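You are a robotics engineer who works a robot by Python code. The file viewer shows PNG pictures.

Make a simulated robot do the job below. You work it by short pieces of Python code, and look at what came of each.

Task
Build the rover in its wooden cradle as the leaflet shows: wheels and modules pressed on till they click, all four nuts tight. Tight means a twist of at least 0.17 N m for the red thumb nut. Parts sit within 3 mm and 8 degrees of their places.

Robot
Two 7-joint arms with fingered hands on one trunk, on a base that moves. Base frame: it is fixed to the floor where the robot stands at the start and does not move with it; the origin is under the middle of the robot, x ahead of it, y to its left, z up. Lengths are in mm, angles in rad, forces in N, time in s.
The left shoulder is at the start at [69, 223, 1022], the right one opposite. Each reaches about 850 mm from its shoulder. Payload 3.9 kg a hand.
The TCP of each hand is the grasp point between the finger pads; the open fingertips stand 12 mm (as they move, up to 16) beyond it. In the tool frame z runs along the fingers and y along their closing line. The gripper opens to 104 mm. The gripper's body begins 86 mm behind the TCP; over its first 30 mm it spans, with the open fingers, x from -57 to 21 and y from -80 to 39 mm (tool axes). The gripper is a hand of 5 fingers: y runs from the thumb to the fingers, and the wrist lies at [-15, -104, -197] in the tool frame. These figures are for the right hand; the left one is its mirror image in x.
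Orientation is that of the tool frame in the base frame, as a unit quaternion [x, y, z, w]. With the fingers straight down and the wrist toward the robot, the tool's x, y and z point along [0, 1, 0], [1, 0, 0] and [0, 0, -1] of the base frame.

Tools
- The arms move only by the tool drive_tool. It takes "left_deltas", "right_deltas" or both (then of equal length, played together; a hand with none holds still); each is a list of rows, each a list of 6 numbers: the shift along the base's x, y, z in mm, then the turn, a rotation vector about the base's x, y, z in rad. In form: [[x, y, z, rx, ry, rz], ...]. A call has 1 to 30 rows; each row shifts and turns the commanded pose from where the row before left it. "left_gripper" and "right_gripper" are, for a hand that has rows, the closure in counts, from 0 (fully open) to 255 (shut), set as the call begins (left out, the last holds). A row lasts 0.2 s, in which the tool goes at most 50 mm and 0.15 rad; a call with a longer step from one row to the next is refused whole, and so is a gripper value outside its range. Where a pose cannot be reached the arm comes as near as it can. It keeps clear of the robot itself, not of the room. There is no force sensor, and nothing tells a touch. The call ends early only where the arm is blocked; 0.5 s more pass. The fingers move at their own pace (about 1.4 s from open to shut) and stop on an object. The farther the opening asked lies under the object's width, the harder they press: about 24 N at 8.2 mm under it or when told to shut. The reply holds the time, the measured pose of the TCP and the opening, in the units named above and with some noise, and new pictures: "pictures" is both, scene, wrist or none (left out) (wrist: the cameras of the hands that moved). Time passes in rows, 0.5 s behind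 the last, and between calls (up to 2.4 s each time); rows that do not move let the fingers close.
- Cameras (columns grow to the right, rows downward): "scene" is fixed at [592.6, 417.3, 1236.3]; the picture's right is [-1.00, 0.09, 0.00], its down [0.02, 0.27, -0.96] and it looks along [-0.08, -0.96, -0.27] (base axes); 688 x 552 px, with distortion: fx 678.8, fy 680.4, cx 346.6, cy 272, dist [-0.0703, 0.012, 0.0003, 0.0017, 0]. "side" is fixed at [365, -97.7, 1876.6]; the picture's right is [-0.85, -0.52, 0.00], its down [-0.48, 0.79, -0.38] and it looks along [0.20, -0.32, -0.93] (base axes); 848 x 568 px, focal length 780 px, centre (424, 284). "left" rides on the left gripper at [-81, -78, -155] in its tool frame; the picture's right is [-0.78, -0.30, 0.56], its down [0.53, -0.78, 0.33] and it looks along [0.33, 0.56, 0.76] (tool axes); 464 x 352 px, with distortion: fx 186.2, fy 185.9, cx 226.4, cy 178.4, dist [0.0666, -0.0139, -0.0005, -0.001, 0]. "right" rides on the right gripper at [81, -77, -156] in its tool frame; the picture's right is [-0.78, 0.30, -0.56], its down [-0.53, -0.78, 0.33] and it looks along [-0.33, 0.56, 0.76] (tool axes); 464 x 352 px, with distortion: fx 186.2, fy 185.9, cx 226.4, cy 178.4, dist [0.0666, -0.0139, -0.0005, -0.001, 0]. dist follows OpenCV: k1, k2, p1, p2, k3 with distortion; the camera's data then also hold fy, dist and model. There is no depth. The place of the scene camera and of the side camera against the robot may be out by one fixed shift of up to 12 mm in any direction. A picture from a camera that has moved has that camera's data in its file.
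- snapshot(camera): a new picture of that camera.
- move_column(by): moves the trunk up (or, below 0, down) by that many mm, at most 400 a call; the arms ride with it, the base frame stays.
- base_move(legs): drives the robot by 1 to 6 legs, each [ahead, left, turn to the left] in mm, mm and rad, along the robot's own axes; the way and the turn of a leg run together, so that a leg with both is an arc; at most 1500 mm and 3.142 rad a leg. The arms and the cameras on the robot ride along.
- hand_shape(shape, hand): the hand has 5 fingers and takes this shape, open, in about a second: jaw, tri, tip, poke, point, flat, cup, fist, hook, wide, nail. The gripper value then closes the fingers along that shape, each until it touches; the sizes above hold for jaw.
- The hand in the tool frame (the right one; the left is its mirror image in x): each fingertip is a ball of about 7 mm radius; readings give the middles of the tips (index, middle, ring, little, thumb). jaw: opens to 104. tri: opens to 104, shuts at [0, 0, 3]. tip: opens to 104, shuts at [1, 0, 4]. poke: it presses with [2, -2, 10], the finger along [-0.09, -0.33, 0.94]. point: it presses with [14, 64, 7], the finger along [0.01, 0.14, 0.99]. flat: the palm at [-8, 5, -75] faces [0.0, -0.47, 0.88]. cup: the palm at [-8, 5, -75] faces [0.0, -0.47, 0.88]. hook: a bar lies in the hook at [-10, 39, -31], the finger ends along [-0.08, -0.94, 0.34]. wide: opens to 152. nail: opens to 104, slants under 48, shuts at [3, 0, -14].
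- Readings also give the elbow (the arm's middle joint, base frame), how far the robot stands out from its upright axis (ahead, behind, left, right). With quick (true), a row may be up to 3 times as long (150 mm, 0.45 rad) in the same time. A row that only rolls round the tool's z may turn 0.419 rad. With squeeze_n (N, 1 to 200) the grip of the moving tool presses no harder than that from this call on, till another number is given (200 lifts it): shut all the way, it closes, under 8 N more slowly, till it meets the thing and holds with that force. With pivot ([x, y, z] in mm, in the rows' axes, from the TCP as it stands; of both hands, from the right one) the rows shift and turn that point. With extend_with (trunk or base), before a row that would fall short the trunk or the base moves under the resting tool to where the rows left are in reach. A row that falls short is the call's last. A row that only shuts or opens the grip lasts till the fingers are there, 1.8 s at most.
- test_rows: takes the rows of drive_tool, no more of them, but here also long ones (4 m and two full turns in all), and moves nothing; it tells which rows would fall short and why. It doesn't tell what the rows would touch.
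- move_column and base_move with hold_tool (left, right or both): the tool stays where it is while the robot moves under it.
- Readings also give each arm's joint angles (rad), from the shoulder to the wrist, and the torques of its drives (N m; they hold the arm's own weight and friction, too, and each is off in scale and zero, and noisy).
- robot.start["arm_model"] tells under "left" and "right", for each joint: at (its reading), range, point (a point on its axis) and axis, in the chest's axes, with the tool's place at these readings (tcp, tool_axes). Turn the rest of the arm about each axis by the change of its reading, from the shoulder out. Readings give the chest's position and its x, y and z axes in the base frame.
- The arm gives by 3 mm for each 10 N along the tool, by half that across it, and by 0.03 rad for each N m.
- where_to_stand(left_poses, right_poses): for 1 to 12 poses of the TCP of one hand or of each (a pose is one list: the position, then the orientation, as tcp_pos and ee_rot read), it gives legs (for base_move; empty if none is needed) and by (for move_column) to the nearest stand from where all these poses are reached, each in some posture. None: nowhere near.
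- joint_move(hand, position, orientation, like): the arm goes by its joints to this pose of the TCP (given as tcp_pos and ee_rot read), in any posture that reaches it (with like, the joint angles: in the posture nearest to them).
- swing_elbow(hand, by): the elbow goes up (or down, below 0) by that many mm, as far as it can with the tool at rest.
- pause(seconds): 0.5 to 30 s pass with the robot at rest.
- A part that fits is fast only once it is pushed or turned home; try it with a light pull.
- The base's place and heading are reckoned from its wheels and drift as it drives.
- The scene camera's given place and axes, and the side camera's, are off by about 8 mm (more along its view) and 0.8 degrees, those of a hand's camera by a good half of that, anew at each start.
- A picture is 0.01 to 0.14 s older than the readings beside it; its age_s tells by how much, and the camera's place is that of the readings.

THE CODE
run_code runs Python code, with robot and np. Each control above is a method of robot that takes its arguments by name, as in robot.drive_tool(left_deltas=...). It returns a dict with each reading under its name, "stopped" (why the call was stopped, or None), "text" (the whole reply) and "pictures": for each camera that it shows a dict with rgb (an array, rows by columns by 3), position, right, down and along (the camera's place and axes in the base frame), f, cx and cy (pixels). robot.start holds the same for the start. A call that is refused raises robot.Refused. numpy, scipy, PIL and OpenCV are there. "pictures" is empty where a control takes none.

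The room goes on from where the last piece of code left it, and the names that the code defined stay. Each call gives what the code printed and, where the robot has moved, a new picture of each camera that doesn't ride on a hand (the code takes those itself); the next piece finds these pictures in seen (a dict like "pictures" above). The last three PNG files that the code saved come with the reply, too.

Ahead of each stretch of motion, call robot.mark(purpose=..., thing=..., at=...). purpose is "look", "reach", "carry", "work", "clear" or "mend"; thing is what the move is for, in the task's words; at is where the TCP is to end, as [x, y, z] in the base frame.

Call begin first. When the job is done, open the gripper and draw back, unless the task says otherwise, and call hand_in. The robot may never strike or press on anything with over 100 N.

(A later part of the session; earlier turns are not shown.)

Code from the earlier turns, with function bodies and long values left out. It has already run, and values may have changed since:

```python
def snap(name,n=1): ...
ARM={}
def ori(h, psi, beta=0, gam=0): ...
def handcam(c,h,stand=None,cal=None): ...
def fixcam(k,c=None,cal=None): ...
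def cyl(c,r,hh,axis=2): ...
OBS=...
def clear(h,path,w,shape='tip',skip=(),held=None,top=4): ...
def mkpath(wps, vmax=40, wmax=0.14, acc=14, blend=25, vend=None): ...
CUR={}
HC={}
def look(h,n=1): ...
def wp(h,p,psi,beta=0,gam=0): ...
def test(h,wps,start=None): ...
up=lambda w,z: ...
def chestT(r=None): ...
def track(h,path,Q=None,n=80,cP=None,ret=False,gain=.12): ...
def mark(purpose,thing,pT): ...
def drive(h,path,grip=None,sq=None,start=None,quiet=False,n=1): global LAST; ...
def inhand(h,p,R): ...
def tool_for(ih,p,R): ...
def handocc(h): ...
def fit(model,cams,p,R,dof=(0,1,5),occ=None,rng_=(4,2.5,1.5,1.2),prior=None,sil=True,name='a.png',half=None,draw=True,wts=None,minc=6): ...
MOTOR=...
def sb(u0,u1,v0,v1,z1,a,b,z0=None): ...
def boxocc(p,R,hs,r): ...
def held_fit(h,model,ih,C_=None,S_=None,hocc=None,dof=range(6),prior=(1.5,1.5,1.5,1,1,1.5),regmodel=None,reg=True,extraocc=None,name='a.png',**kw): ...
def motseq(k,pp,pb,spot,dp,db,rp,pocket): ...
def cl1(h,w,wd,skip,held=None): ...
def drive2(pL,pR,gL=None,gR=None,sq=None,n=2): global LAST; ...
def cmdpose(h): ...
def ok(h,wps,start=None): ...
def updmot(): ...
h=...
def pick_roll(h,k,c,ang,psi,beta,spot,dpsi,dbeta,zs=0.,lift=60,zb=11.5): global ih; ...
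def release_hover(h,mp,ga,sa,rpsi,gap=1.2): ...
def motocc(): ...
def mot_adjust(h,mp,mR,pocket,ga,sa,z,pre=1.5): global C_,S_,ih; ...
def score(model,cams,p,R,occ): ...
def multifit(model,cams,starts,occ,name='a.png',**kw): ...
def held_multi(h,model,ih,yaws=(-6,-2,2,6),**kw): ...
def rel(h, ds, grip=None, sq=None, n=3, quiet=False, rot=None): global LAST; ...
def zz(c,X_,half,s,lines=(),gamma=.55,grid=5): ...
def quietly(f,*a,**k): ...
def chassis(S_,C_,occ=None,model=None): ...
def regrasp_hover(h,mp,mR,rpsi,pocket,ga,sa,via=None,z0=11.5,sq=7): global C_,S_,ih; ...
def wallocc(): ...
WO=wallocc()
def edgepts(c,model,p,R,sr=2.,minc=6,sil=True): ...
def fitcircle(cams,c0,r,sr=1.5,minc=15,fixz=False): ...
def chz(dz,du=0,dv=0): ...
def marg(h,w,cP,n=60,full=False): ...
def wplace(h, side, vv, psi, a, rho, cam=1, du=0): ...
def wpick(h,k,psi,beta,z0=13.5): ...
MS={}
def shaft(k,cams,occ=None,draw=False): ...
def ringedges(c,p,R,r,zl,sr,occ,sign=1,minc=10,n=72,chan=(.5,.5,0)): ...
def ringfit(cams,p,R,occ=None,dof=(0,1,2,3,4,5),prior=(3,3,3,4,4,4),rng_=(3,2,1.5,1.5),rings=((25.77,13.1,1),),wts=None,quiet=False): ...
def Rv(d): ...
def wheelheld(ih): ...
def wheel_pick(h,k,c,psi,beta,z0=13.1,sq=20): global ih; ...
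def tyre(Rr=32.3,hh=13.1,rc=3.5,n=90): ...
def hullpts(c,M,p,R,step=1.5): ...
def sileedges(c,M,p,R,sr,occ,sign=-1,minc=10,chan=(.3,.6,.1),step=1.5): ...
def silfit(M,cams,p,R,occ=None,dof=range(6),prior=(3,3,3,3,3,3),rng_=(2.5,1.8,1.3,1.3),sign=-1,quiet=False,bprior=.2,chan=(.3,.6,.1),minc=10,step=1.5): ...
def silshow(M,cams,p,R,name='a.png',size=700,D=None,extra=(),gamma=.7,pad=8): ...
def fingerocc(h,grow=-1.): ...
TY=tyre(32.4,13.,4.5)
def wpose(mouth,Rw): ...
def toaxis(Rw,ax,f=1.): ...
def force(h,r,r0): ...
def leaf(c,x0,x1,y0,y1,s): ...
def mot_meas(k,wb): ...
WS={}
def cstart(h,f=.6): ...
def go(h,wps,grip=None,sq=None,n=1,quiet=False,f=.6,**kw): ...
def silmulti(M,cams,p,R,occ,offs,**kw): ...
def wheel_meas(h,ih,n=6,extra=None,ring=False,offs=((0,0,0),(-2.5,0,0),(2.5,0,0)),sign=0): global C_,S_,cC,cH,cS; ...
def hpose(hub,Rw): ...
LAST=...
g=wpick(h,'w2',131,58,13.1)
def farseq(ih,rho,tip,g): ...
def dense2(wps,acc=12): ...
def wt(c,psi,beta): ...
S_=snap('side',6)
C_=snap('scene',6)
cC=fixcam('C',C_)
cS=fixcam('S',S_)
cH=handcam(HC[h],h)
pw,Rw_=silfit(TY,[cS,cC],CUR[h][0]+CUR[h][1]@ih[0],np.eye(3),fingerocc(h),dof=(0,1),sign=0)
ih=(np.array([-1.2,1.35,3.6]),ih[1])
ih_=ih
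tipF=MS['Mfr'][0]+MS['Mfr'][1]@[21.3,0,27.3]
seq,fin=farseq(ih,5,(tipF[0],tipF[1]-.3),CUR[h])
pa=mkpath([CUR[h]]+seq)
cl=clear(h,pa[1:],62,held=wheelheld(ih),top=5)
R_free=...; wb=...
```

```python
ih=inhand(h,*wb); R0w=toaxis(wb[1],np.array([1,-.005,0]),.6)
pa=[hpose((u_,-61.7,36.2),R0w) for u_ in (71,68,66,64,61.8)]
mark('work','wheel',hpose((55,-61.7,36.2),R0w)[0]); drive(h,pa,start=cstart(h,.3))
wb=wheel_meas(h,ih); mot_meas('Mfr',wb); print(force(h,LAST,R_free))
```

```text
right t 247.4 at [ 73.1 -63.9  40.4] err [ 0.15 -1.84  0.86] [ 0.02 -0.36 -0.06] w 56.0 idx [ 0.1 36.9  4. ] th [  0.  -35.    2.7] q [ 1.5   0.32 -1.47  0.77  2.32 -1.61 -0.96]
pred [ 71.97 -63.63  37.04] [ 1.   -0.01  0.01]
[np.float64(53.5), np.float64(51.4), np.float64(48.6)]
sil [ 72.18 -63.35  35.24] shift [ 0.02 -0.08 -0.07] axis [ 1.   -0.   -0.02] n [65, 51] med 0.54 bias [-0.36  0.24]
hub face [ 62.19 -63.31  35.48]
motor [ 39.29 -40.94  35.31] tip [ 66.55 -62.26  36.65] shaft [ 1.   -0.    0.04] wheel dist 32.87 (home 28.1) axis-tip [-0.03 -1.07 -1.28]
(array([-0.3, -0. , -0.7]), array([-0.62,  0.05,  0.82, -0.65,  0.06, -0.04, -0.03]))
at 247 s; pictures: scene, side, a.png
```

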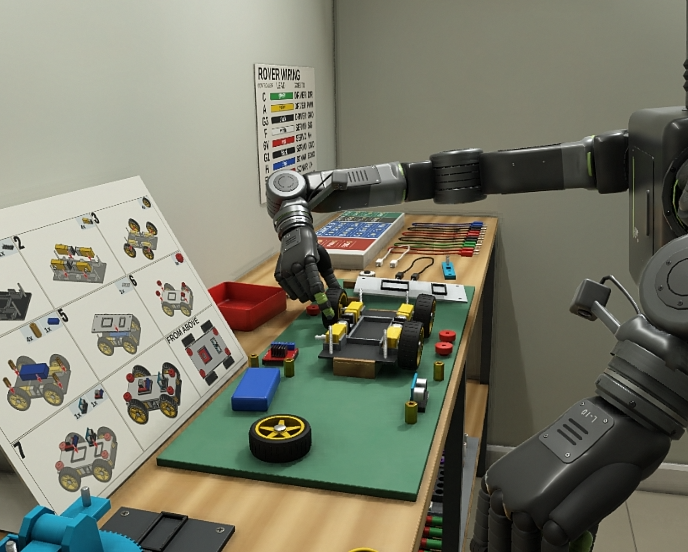

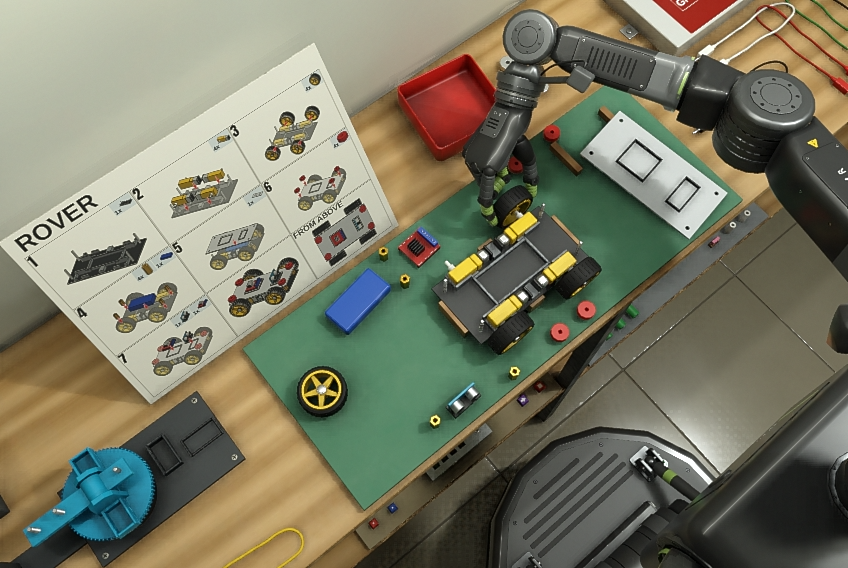

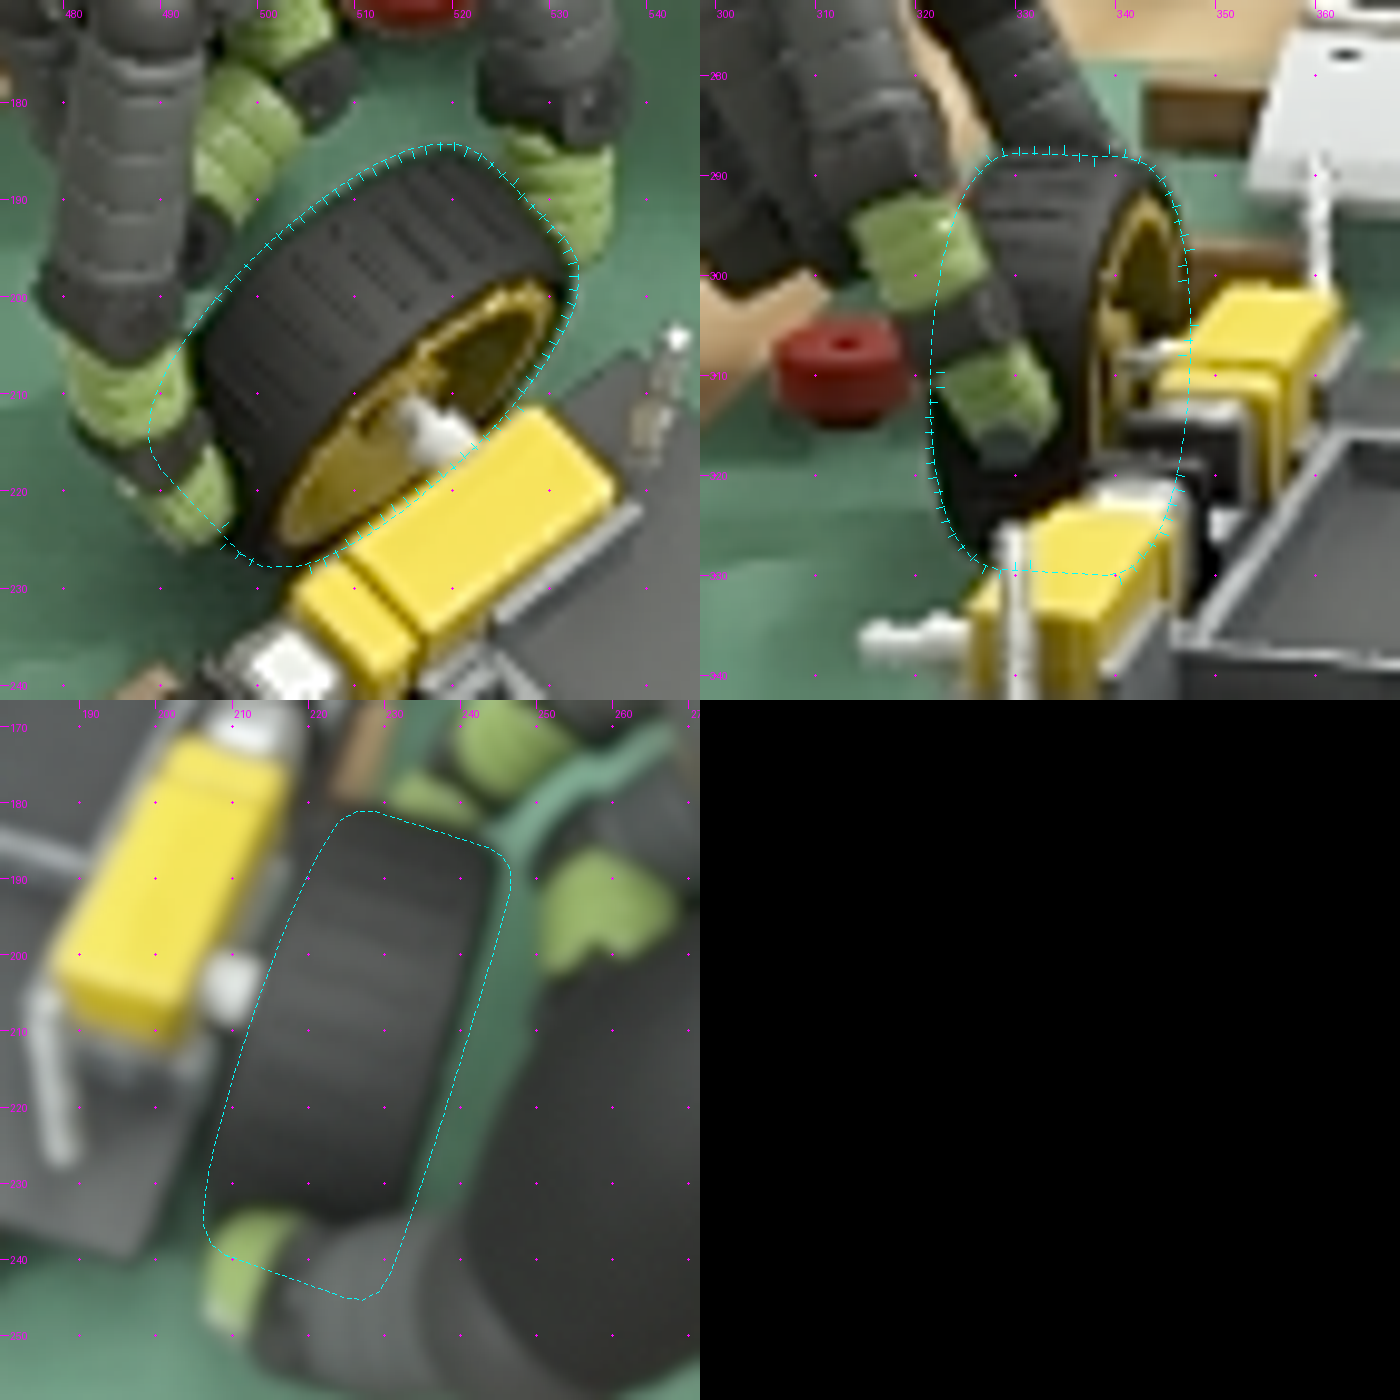

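```python
rel(h,[(-3,.5,0),(-3,.3,0),(-3,0,0),(-3,0,0),(-2.5,0,0)])
print(force(h,LAST,R_free))
wb=wheel_meas(h,inhand(h,wb[0]+[-7,.7,0.7],wb[1])); MS['Mfr']=(MS['Mfr'][0]+[-1.5,0,0],MS['Mfr'][1]); mot_meas('Mfr',wb)
```

```text
right t 248.5 at [ 65.3 -64.5  41.2] err [ 6.85 -3.29  1.66] [ 0.06 -0.71 -0.31] w 55.5 idx [-1.5 36.1  4. ] th [ -2.3 -35.1   3.1] q [ 1.49  0.37 -1.46  0.88  2.32 -1.57 -0.92]
(array([-8.2,  2.2, -2.7]), array([-0.87,  0.57,  1.38,  0.41,  0.  ,  0.03, -0.04]))
pred [ 65.18 -62.65  35.94] [ 1.   -0.   -0.02]
[np.float64(55.9), np.float64(42.3), np.float64(29.8)]
sil [ 65.7  -63.22  35.83] shift [ 0.04 -0.07  0.1 ] axis [ 1.   -0.01 -0.  ] n [45, 47] med 0.56 bias [-0.16  0.  ]
hub face [ 55.7  -63.13  35.86]
motor [ 37.38 -41.19  35.29] tip [ 64.68 -62.47  34.74] shaft [ 1.    0.   -0.03] wheel dist 28.29 (home 28.1) axis-tip [-0.   -0.74  1.09]
at 249 s; pictures: scene, side, a.png
```

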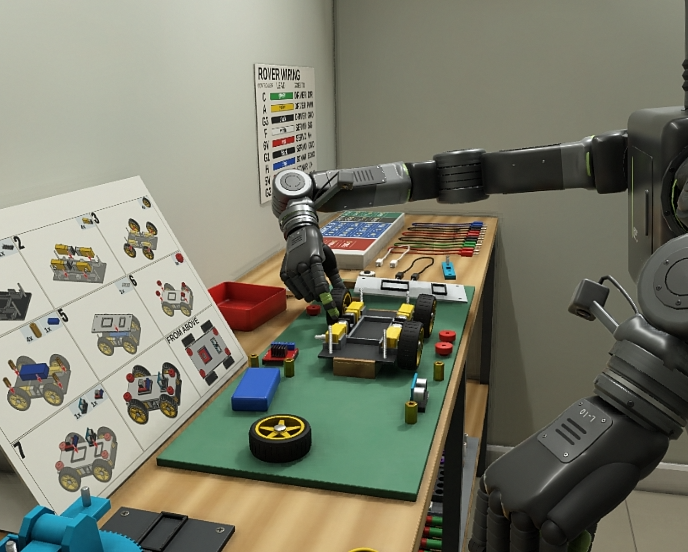

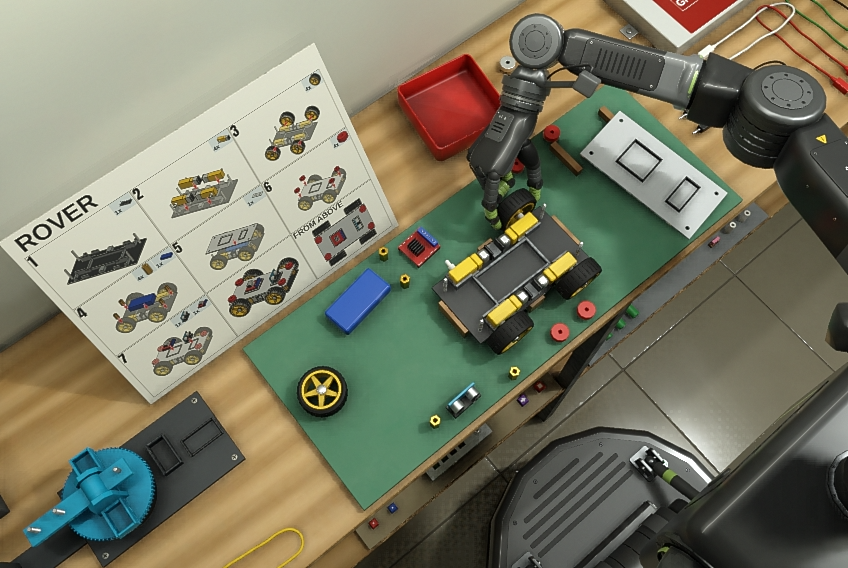

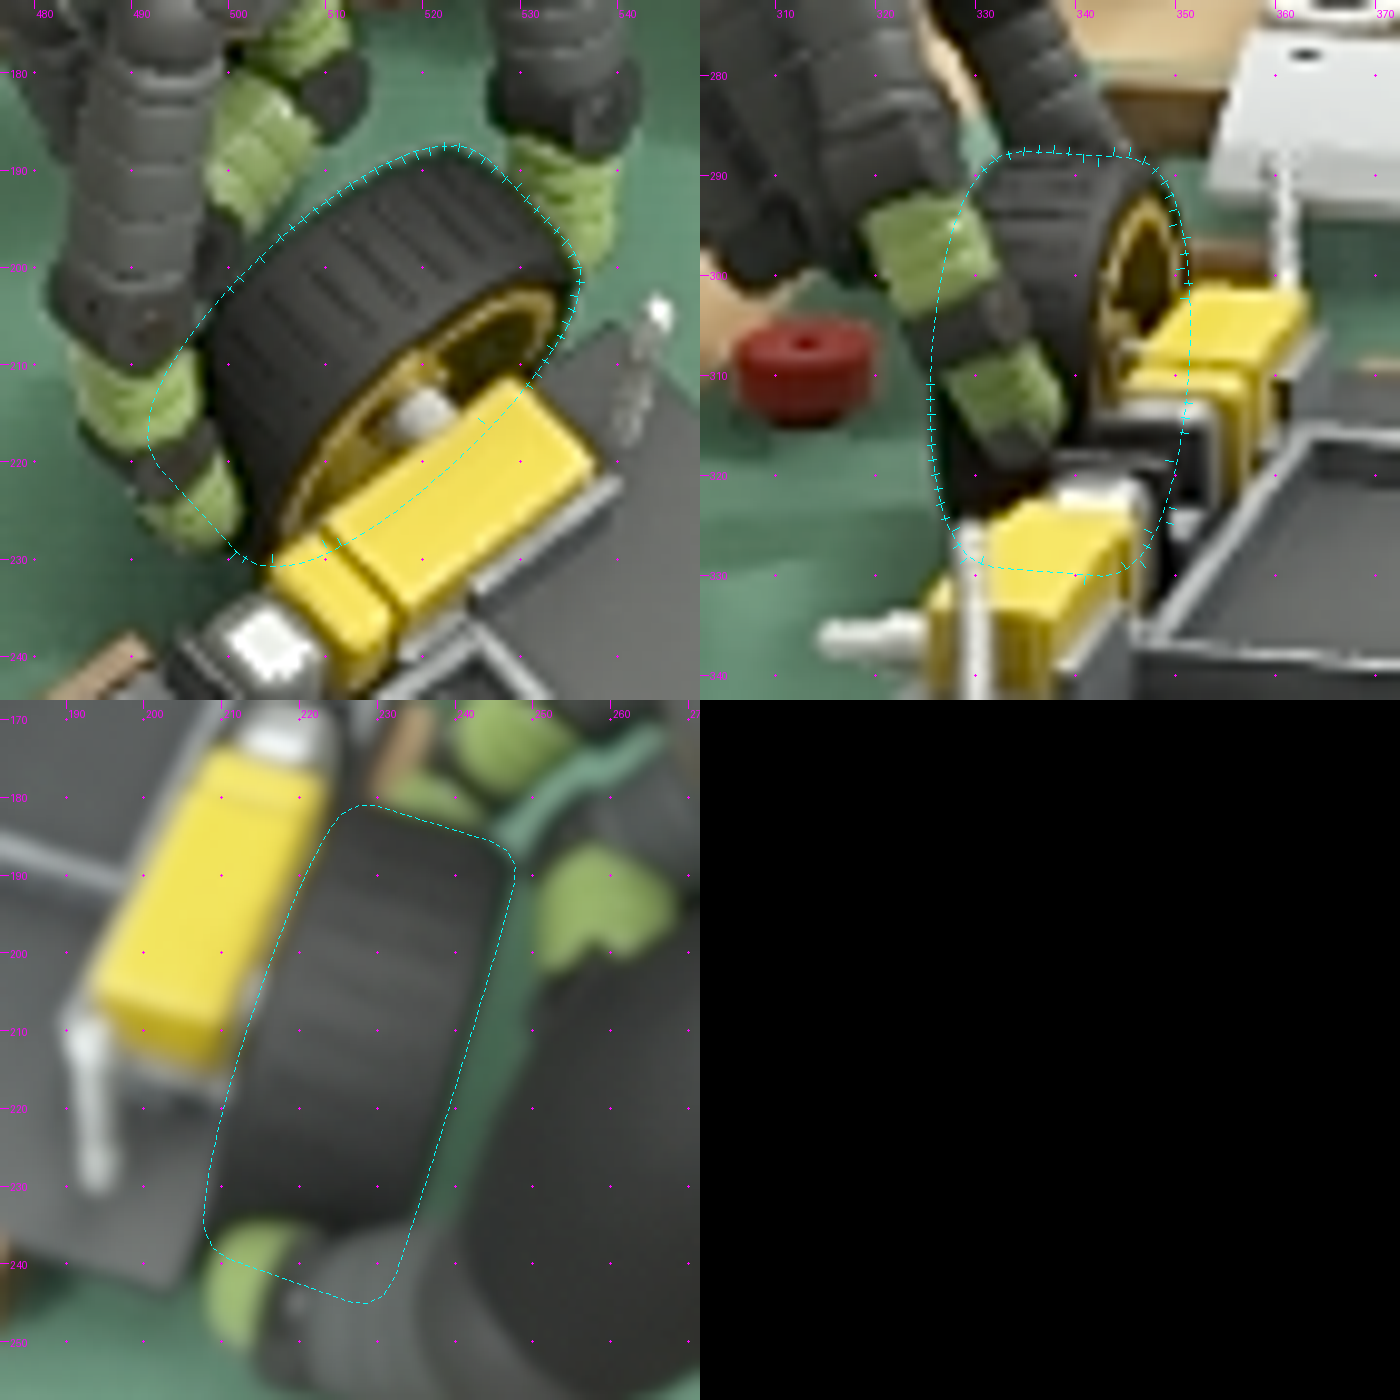

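```python
rel(h,[(-3.5,.5,0),(-3.5,.5,0),(0,0,0),(5,-.7,0),(5,-.7,0),(5,-.5,0),(3.5,0,0),(2.5,0,0)])
print(force(h,LAST,R_free))
wb=wheel_meas(h,inhand(h,wb[0]+[3,0,0],wb[1])); MS['Mfr']=(MS['Mfr'][0]+[2.5,0,0],MS['Mfr'][1]); mot_meas('Mfr',wb)
```

```text
right t 250.4 at [ 68.1 -63.9  39.9] err [-4.28 -1.73  0.41] [-0.19  0.    0.16] w 55.4 idx [-0.1 37.4  4. ] th [  0.3 -35.    3.1] q [ 1.49  0.32 -1.45  0.78  2.31 -1.62 -0.95]
(array([ 6.8, -0.8,  1.2]), array([-0.2 , -0.46,  0.43, -0.93,  0.01, -0.1 , -0.1 ]))
pred [ 68.7  -63.22  35.83] [ 1.   -0.01 -0.  ]
[np.float64(53.7), np.float64(52.3), np.float64(27.3)]
sil [ 67.89 -62.93  36.02] shift [ 0.09 -0.18 -0.3 ] axis [ 1.   -0.   -0.03] n [43, 38] med 0.45 bias [-0.06 -0.2 ]
hub face [ 57.9  -62.9   36.28]
motor [ 40.48 -41.88  35.51] tip [ 67.82 -63.12  36.14] shaft [1.   0.   0.01] wheel dist 27.38 (home 28.1) axis-tip [-0.    0.19 -0.11]
at 250 s; pictures: scene, side, a.png
```

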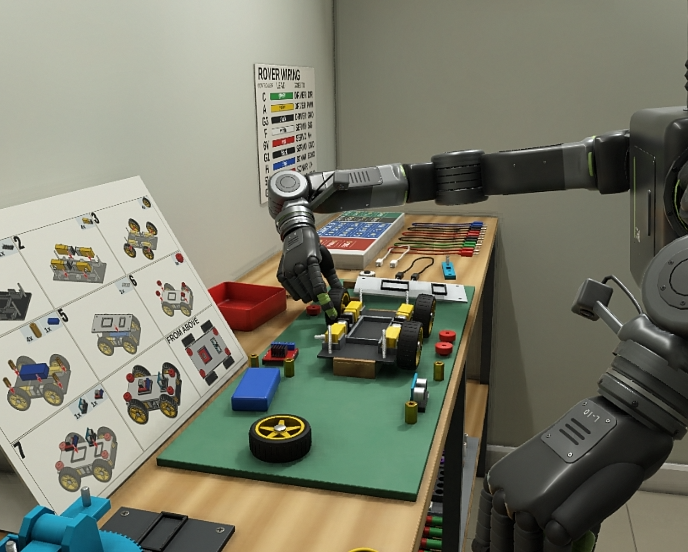

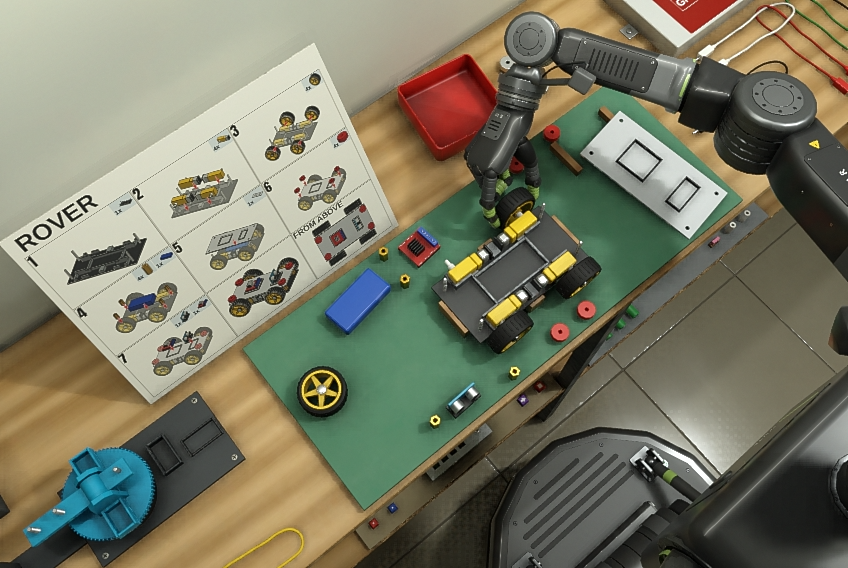

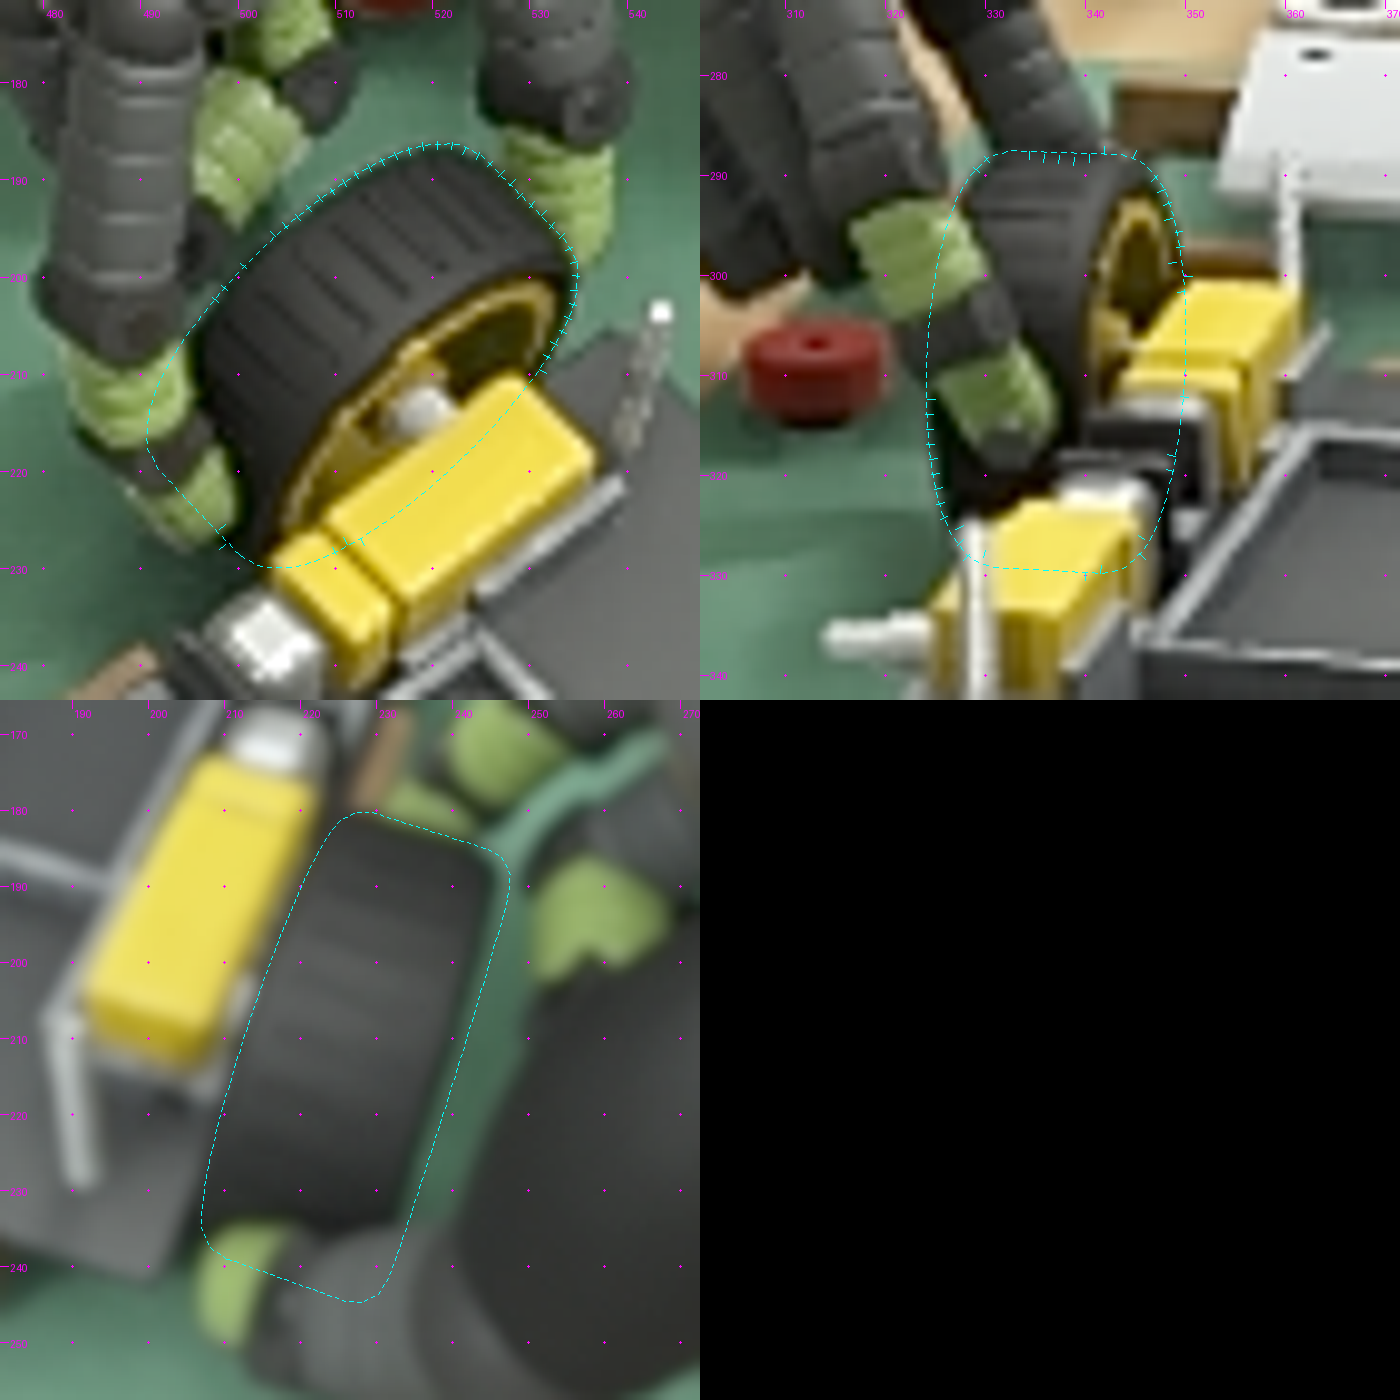

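```python
WS['Wfr']=wb; OBS['Wfr']=cyl((67.5,-63,35.5),32.5,13,0)
look('left'); print(CUR['left'][0],LAST['left_joint angles'],LAST['left_width'])
gL=wpick('left','w1',-95,58,13.1)
seqL=[wp('left',(-190,505,110),25,0),wp('left',(-110,460,135),0,10),wp('left',(-20,370,120),-55,35),up(gL,70),up(gL,36)]
paL=mkpath([CUR['left']]+seqL); print(len(paL),clear('left',paL,78,top=4))
print(track('left',dense2([CUR['left']]+seqL+[gL]),Q=LAST['left_joint angles'],gain=.03)); print(test('left',paL+[gL])[:200])
w0=CUR['right']
seqR=[(w0[0]+[4,0,52],w0[1]),wp('right',(30,-170,125),70,0)]
paR=[w0,w0]+mkpath([w0]+seqR); print(len(paR),clear('right',paR,78,top=4)); print(test('right',paR)[:200])
```

```text
[-229.4   498.9    38.12] [0.801, 2.386, -1.347, 2.47, -2.384, 0.482, -1.77] 29.3
23 [(18.9, 'w1', 'tip', 22), (41.9, 'mat', 'tip', 22), (49.9, 'table', 'tip', 22), (55.4, 'bat', 'tip', 22)]
margin 0.00 err 61.4 elbowz>=281 q0 [ 0.8   2.39 -1.35  2.47 -2.38  0.48 -1.77] qend [-0.9   1.74  0.47  2.03 -2.86 -0.2  -3.  ]
left hand would fall short: row 20, 21, 22, 24 (row 20: joint 5, 7 at its end (1 is at the shoulder); short by 4.0 mm and 0.035 rad; another posture of the arm reaches the last pose; with extend_with 
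11 [(2.8, 'Wfr', 'curl', 0), (9.1, 'cradleA', 'tip', 0), (9.2, 'chassis', 'tip', 0), (10.3, 'Mfr', 'tip', 0)]
every row is in reach
right fingertips at the last pose, as now bent (base frame): [[476.0, -655.0, 980.0], [457.0, -692.0, 1043.0], [468.0, -703.0, 1049.0], [477.0, -711.0, 1055.0], [430.0, -711.0, 9
at 250 s; pictures: scene, side
```

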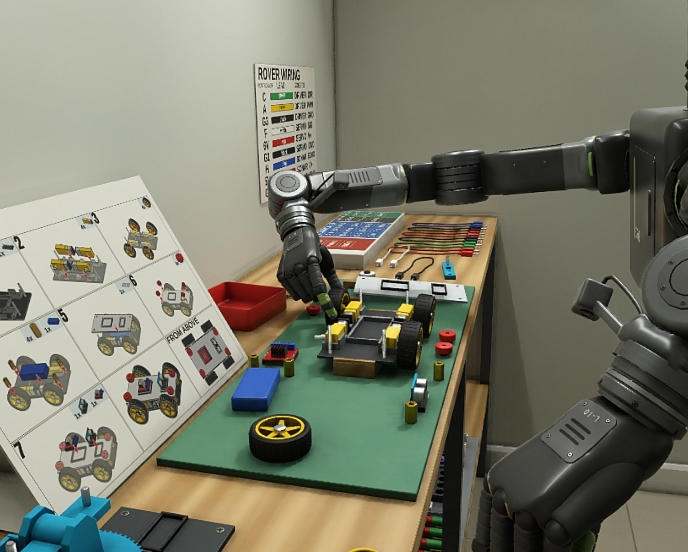

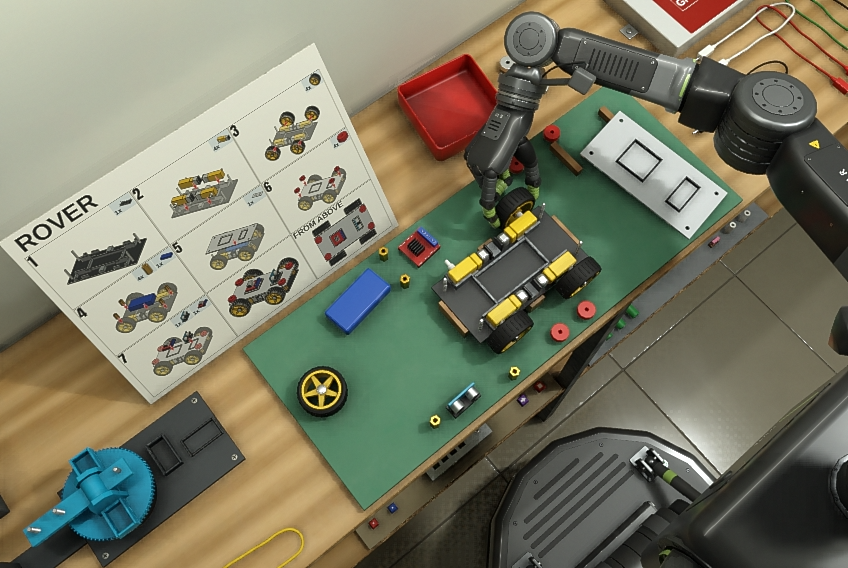

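```python
cP=chestT()
for psi in (-95,-120):
    gL=wpick('left','w1',psi,58,13.1); print(psi,marg('left',gL,cP,200,True))
plL=wplace('left',1,62,-90,58,8,1,12); print(marg('left',plL,cP,200,True))
def trackq(h,seq,Q,gain=.03):
    Qs=track(h,dense2(seq),Q=Q,ret=True,gain=gain); lo,hi=ARM[h]['rng'].T; return Qs,np.minimum(Qs-lo,hi-Qs)
for nm,psi,mids in (('a',-95,[wp('left',(-150,480,110),20,0),wp('left',(10,350,110),-10,0),wp('left',(35,310,100),-70,10)]),
                ('b',-120,[wp('left',(-150,480,110),20,0),wp('left',(10,350,110),-20,0),wp('left',(35,310,100),-90,15)]),
                ('c',-120,[wp('left',(-150,480,110),20,0),wp('left',(10,350,110),0,25),wp('left',(35,310,100),-60,55)]),
                ('d',-120,[wp('left',(-150,480,110),10,0),wp('left',(0,360,110),-70,-10),wp('left',(30,310,100),-120,20)])):
    gL=wpick('left','w1',psi,58,13.1); sq_=[CUR['left']]+mids+[up(gL,50),gL]
    Qs,M=trackq('left',sq_,LAST['left_joint angles']); print(nm,M[8:].min(0).round(2)); print(Qs[::10].round(2),Qs[-1].round(2)); print(test('left',mkpath(sq_))[:150])
```

```text
-95 (0.49, array([-0.  ,  1.03,  0.02,  2.03, -1.48,  0.74,  1.26]), array([-407.,  512.,   91.]))
-120 (0.81, array([ 0.31,  1.06, -0.19,  1.7 , -1.04,  1.17,  0.71]), array([-357.,  514.,  104.]))
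(0.39, array([ 1.7 ,  0.06, -2.13,  0.52, -0.39,  1.61,  2.11]), array([-82., 236., 266.]))
a [1.41 0.21 1.6  0.13 0.93 0.51 0.  ]
[[ 0.83  2.38 -1.36  2.48 -2.38  0.5  -1.78]
 [ 0.7   2.32 -0.89  2.35 -1.75  0.58 -2.25]
 [ 0.62  1.83 -0.51  2.24 -1.79  0.95 -2.41]
 [ 0.85  1.24 -0.47  2.05 -1.89  1.36 -2.77]
 [ 1.06  1.28 -0.74  1.96 -1.66  1.2  -3.  ]
 [ 1.04  1.13 -0.65  1.82 -1.54  1.33 -3.  ]
 [ 0.9   1.06 -0.47  1.84 -1.57  1.34 -3.  ]
 [ 0.62  1.16 -0.32  1.99 -1.56  1.03 -3.  ]
 [ 0.31  0.99  0.02  2.02 -1.56  0.99 -3.  ]] [ 0.26  0.95  0.    1.98 -1.57  0.95 -3.  ]
left hand would fall short: row 12, 13, 14, 15, 16, 17, 18, 24, 26, 27 (row 12: joint 7 at its end (1 is at the shoulder); short by 3.0 mm and 0.07 ra
b [1.72 0.21 1.6  0.13 0.99 0.21 0.  ]
[[ 0.83  2.38 -1.36  2.48 -2.38  0.5  -1.78]
 [ 0.7   2.32 -0.89  2.35 -1.75  0.58 -2.25]
 [ 0.64  1.85 -0.54  2.22 -1.7   0.89 -2.56]
 [ 0.84  1.26 -0.46  2.   -1.76  1.31 -2.99]
 [ 1.03  1.27 -0.69  1.9  -1.55  1.2  -3.  ]
 [ 0.9   1.   -0.37  1.76 -1.56  1.51 -3.  ]
 [ 1.    0.82 -0.36  1.59 -1.56  1.72 -3.  ]
 [ 0.8   0.76 -0.12  1.67 -1.55  1.65 -3.  ]
 [ 0.71  0.59  0.13  1.64 -1.56  1.73 -3.  ]] [ 0.65  0.54  0.17  1.55 -1.57  1.73 -3.  ]
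left hand would fall short: row 11, 12, 13, 14, 15, 16, 17, 18, 19, 20, 21, 22, 23, 24, 25 (row 11: joint 7 at its end (1 is at the shoulder); short b
c [0.19 0.21 1.6  0.13 0.   0.67 0.  ]
[[ 0.83  2.38 -1.36  2.48 -2.38  0.5  -1.78]
 [ 0.7   2.32 -0.89  2.35 -1.75  0.58 -2.25]
 [ 0.07  1.7   0.11  2.35 -2.08  1.34 -2.21]
 [-0.54  2.21  0.53  2.23 -2.14  1.14 -2.04]
 [-0.57  2.12  0.5   2.33 -2.46  1.05 -2.22]
 [-0.63  1.95  0.51  2.37 -2.72  0.88 -2.55]
 [-0.61  1.77  0.46  2.32 -2.73  0.52 -3.  ]
 [-0.3   1.87 -0.    2.14 -2.86 -0.11 -3.  ]
 [-0.54  1.94  0.14  1.87 -2.86 -0.64 -3.  ]] [-0.96  1.94  0.46  1.69 -2.86 -0.82 -3.  ]
left hand would fall short: row 22, 23, 24, 25, 26, 27 (row 22: joint 5, 7 at its end (1 is at the shoulder); short by 5.0 mm and 0.105 rad; another p
d [1.15 0.1  0.99 0.16 1.19 0.   0.  ]
[[ 0.83  2.38 -1.36  2.48 -2.38  0.5  -1.78]
 [ 0.54  2.42 -0.89  2.3  -1.42  0.32 -2.69]
 [ 1.01  1.98 -0.95  2.14 -1.32  0.84 -3.  ]
 [ 1.72  1.64 -1.47  1.92 -1.24  1.17 -3.  ]
 [ 1.32  1.34 -1.02  1.64 -1.13  1.4  -3.  ]
 [ 0.99  0.79 -0.22  1.43 -1.54  1.98 -3.  ]
 [ 1.04  0.71 -0.26  1.39 -1.55  2.   -3.  ]
 [ 1.11  0.64 -0.32  1.32 -1.55  2.01 -3.  ]
 [ 0.91  0.64 -0.1   1.52 -1.56  1.86 -3.  ]
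 [ 0.7   0.53  0.21  1.6  -1.56  1.78 -3.  ]] [ 0.65  0.54  0.17  1.55 -1.57  1.73 -3.  ]
left hand would fall short: row 7, 8, 9, 10, 11, 12, 13, 14, 15, 16, 17, 18, 19, 20, 21, 22, 23, 24, 25, 26 (row 7: joint 7 at its end (1 is at the sh
at 250 s; pictures: scene, side
```

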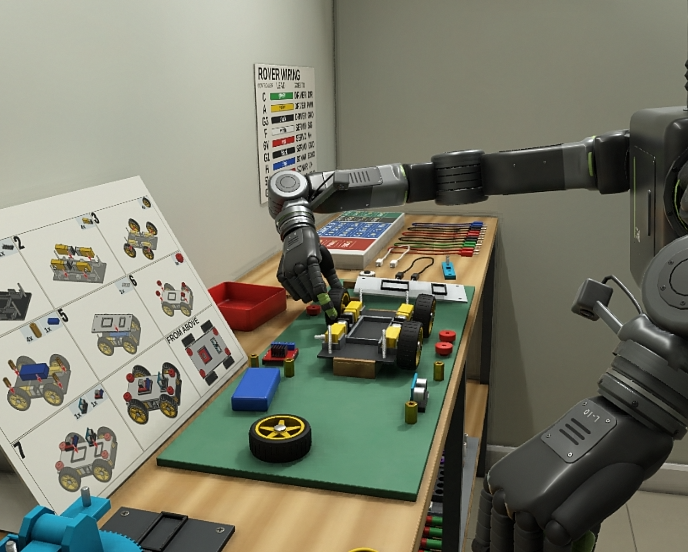

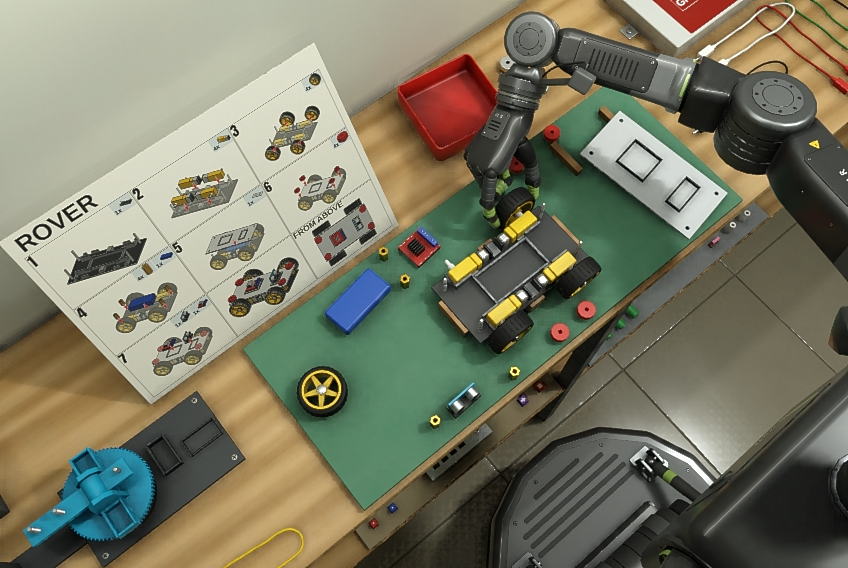

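```python
w0=CUR['right']
for a_ in (52,55,58):
    for psi in (100,104,108,112,118,124):
        g=wpick('right','w1',psi,a_,13.1); c=[x for x in clear('right',[g],76,'tip',skip=('w1',),top=5) if not (x[1] in('mat','table') and x[2]=='tip')][:2]
        t=test('right',[(w0[0]+[4,0,52],w0[1]),wp('right',(70,30,115),85,-5),wp('right',(40,200,110),100,40),up(g,60),g]).split('\n')[0][:110]
        print(a_,psi,c,marg('right',g,cP,40),t)
for a_ in (52,55):
    for rho in (10,20):
        w=wplace('right',1,62,90,a_,rho,1,12); print(a_,rho,[marg('right',w,chz(dz),40) for dz in (30,50,70,90)],marg('right',w,cP,40),clear('right',[w],62,'tip',top=3),ok('right',[up(w0,50),up(w,40),w]))
print(OBS['son'])
```

```text
52 100 [(13.4, 'son', 'cam', 0), (26.2, 'sp3', 'cam', 0)] 0 every row is in reach
52 104 [(7.3, 'son', 'cam', 0), (26.3, 'sp3', 'cam', 0)] 0 every row is in reach
52 108 [(2.3, 'son', 'cam', 0), (29.0, 'sp3', 'cam', 0)] 0.26 every row is in reach
52 112 [(-0.1, 'son', 'cam', 0), (33.9, 'bat', 'tip', 0)] 0.28 every row is in reach
52 118 [(-0.1, 'son', 'cam', 0), (29.0, 'Wnl', 'cam', 0)] 0.3 every row is in reach
52 124 [(4.2, 'son', 'cam', 0), (15.5, 'Wnl', 'cam', 0)] 0.32 every row is in reach
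55 100 [(9.9, 'son', 'cam', 0), (23.4, 'sp3', 'cam', 0)] 0 every row is in reach
55 104 [(2.4, 'son', 'cam', 0), (23.3, 'sp3', 'cam', 0)] 0 every row is in reach
55 108 [(-4.8, 'son', 'cam', 0), (26.0, 'sp3', 'cam', 0)] 0 every row is in reach
55 112 [(-9.6, 'son', 'cam', 0), (31.2, 'sp3', 'cam', 0)] 0.29 every row is in reach
55 118 [(-9.7, 'son', 'cam', 0), (27.4, 'sp4', 'cam', 0)] 0.31 every row is in reach
55 124 [(-3.3, 'son', 'cam', 0), (13.3, 'Wnl', 'cam', 0)] 0.33 every row is in reach
58 100 [(8.8, 'son', 'cam', 0), (22.0, 'sp3', 'cam', 0)] 0 every row is in reach
58 104 [(0.4, 'son', 'cam', 0), (21.9, 'sp3', 'cam', 0)] 0 every row is in reach
58 108 [(-8.6, 'son', 'cam', 0), (24.6, 'sp3', 'cam', 0)] 0.27 every row is in reach
58 112 [(-17.9, 'son', 'cam', 0), (29.8, 'sp3', 'cam', 0)] 0.29 every row is in reach
58 118 [(-19.5, 'son', 'cam', 0), (24.4, 'sp4', 'cam', 0)] 0.33 every row is in reach
58 124 [(-7.8, 'son', 'cam', 0), (12.6, 'Wnl', 'cam', 0)] 0.34 every row is in reach
right hand would fall short: row 2, 3 (row 2: the arm is stretched; short by 27.0 mm and 0.035 rad; the last pose is in reach with the trunk moved by -150.0 mm; with extend_with the robot looks for a place from which the rows are in reach)
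52 10 [0.44, 0.36, 0.25, -7] -14 [(14.2, 'drv', 'tip', 0), (15.0, 'sp2', 'tip', 0), (19.5, 'cradleA', 'tip', 0)] False
right hand would fall short: row 2, 3 (row 2: joint 4 at its end (1 is at the shoulder); short by 21.0 mm and 0.052 rad; the last pose is in reach with the trunk moved by -150.0 mm; with extend_with the robot looks for a place from which the rows are in reach)
52 20 [0.48, 0.35, 0.29, -7] -14 [(15.9, 'drv', 'tip', 0), (16.0, 'mat', 'tip', 0), (20.2, 'cradleA', 'tip', 0)] False
right hand would fall short: row 2, 3 (row 2: the arm is stretched; short by 10.0 mm and 0.0 rad; the last pose is in reach with the trunk moved by -150.0 mm; with extend_with the robot looks for a place from which the rows are in reach)
55 10 [0.46, 0.46, 0.38, 0.2] -6 [(14.2, 'drv', 'tip', 0), (15.0, 'sp2', 'tip', 0), (19.5, 'cradleA', 'tip', 0)] False
right hand would fall short: row 2, 3 (row 2: the arm is stretched; short by 4.0 mm and 0.0 rad; the last pose is in reach with the trunk moved by -150.0 mm; with extend_with the robot looks for a place from which the rows are in reach)
55 20 [0.55, 0.49, 0.45, 0.24] -6 [(15.9, 'drv', 'tip', 0), (16.0, 'mat', 'tip', 0), (20.1, 'cradleA', 'tip', 0)] False
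('b', array([-97., 163.,  14.]), array([11., 24., 14.]), array([[1., 0., 0.],
       [0., 1., 0.],
       [0., 0., 1.]]))
at 250 s; pictures: scene, side
```

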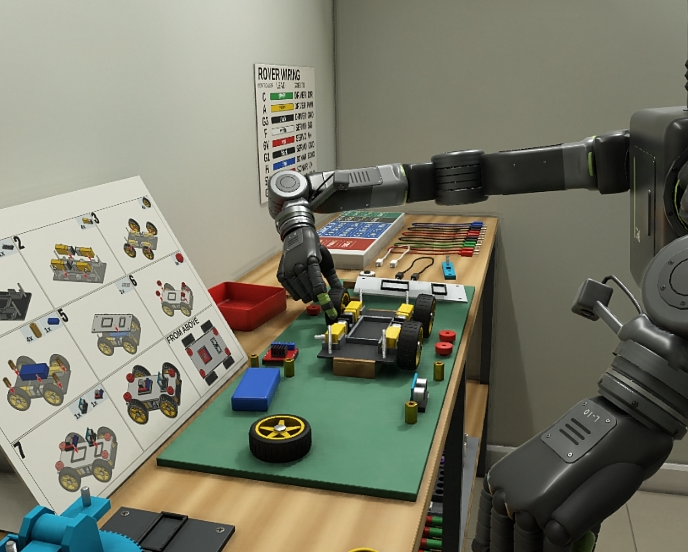

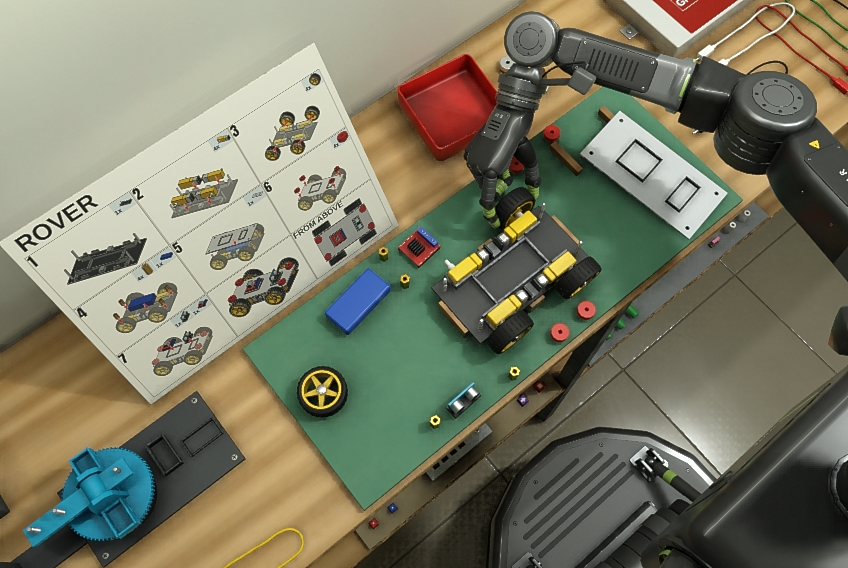

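```python
for a_ in (58,61,63):
    w=wplace('right',1,62,90,a_,12,1,14); print('place',a_,marg('right',w,cP,40),test('right',[up(w0,50),up(w,40),w]).split('\n')[0][:120])
    for psi in (88,92,96,100):
        g=wpick('right','w1',psi,a_,13.1); c=[x for x in clear('right',[g],76,'tip',skip=('w1',),top=5) if not (x[1] in('mat','table') and x[2]=='tip')][:3]
        sq_=[(w0[0]+[4,0,52],w0[1]),wp('right',(70,30,115),85,-5),wp('right',(40,200,110),100,40),up(g,60),g]
        t=test('right',sq_).split('\n')[0][:110]; Qs,M=trackq('right',[w0]+sq_,LAST['right_joint angles'])
        print(a_,psi,c,t,Qs[-1].round(2))
```

```text
place 58 0.13 every row is in reach
58 88 [(37.8, 'sp3', 'cam', 0), (41.0, 'son', 'cam', 0), (44.9, 'bat', 'tip', 0)] every row is in reach [ 1.25 -0.29 -1.6   1.37  0.12 -1.04  0.08]
58 92 [(29.1, 'son', 'cam', 0), (30.5, 'sp3', 'cam', 0), (42.4, 'bat', 'tip', 0)] every row is in reach [ 1.25 -0.25 -1.59  1.4   0.14 -0.97  0.03]
58 96 [(18.0, 'son', 'cam', 0), (25.1, 'sp3', 'cam', 0), (40.1, 'bat', 'tip', 0)] every row is in reach [ 1.26 -0.22 -1.59  1.42  0.18 -0.9  -0.02]
58 100 [(8.8, 'son', 'cam', 0), (22.0, 'sp3', 'cam', 0), (38.0, 'bat', 'tip', 0)] every row is in reach [ 1.26 -0.18 -1.59  1.43  0.22 -0.83 -0.08]
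place 61 0.41 every row is in reach
61 88 [(38.1, 'sp3', 'cam', 0), (41.5, 'son', 'cam', 0), (45.0, 'bat', 'tip', 0)] every row is in reach [ 1.21 -0.29 -1.6   1.37  0.03 -1.05  0.06]
61 92 [(29.6, 'son', 'cam', 0), (30.8, 'sp3', 'cam', 0), (42.4, 'bat', 'tip', 0)] every row is in reach [ 1.21 -0.25 -1.59  1.4   0.05 -0.98  0.01]
61 96 [(11.3, 'table', 'cam', 0), (18.6, 'son', 'cam', 0), (25.3, 'sp3', 'cam', 0)] every row is in reach [ 1.22 -0.21 -1.59  1.42  0.09 -0.91 -0.03]
61 100 [(5.0, 'mat', 'cam', 0), (8.2, 'table', 'cam', 0), (9.3, 'son', 'cam', 0)] every row is in reach [ 1.22 -0.18 -1.58  1.44  0.13 -0.83 -0.08]
place 63 0.46 every row is in reach
63 88 [(36.9, 'sp3', 'wrist', 0), (41.6, 'son', 'cam', 0), (45.0, 'bat', 'tip', 0)] every row is in reach [ 1.2  -0.29 -1.62  1.37 -0.01 -1.05  0.08]
63 92 [(10.5, 'table', 'cam', 0), (29.8, 'son', 'cam', 0), (30.6, 'sp3', 'cam', 0)] every row is in reach [ 1.2  -0.25 -1.6   1.4   0.01 -0.98  0.03]
63 96 [(6.0, 'table', 'cam', 0), (18.7, 'son', 'cam', 0), (24.2, 'sp3', 'cam', 0)] every row is in reach [ 1.2  -0.21 -1.59  1.43  0.04 -0.91 -0.02]
63 100 [(0.5, 'mat', 'cam', 0), (2.1, 'table', 'cam', 0), (9.4, 'son', 'cam', 0)] every row is in reach [ 1.21 -0.18 -1.59  1.45  0.08 -0.83 -0.07]
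at 250 s; pictures: scene, side
```

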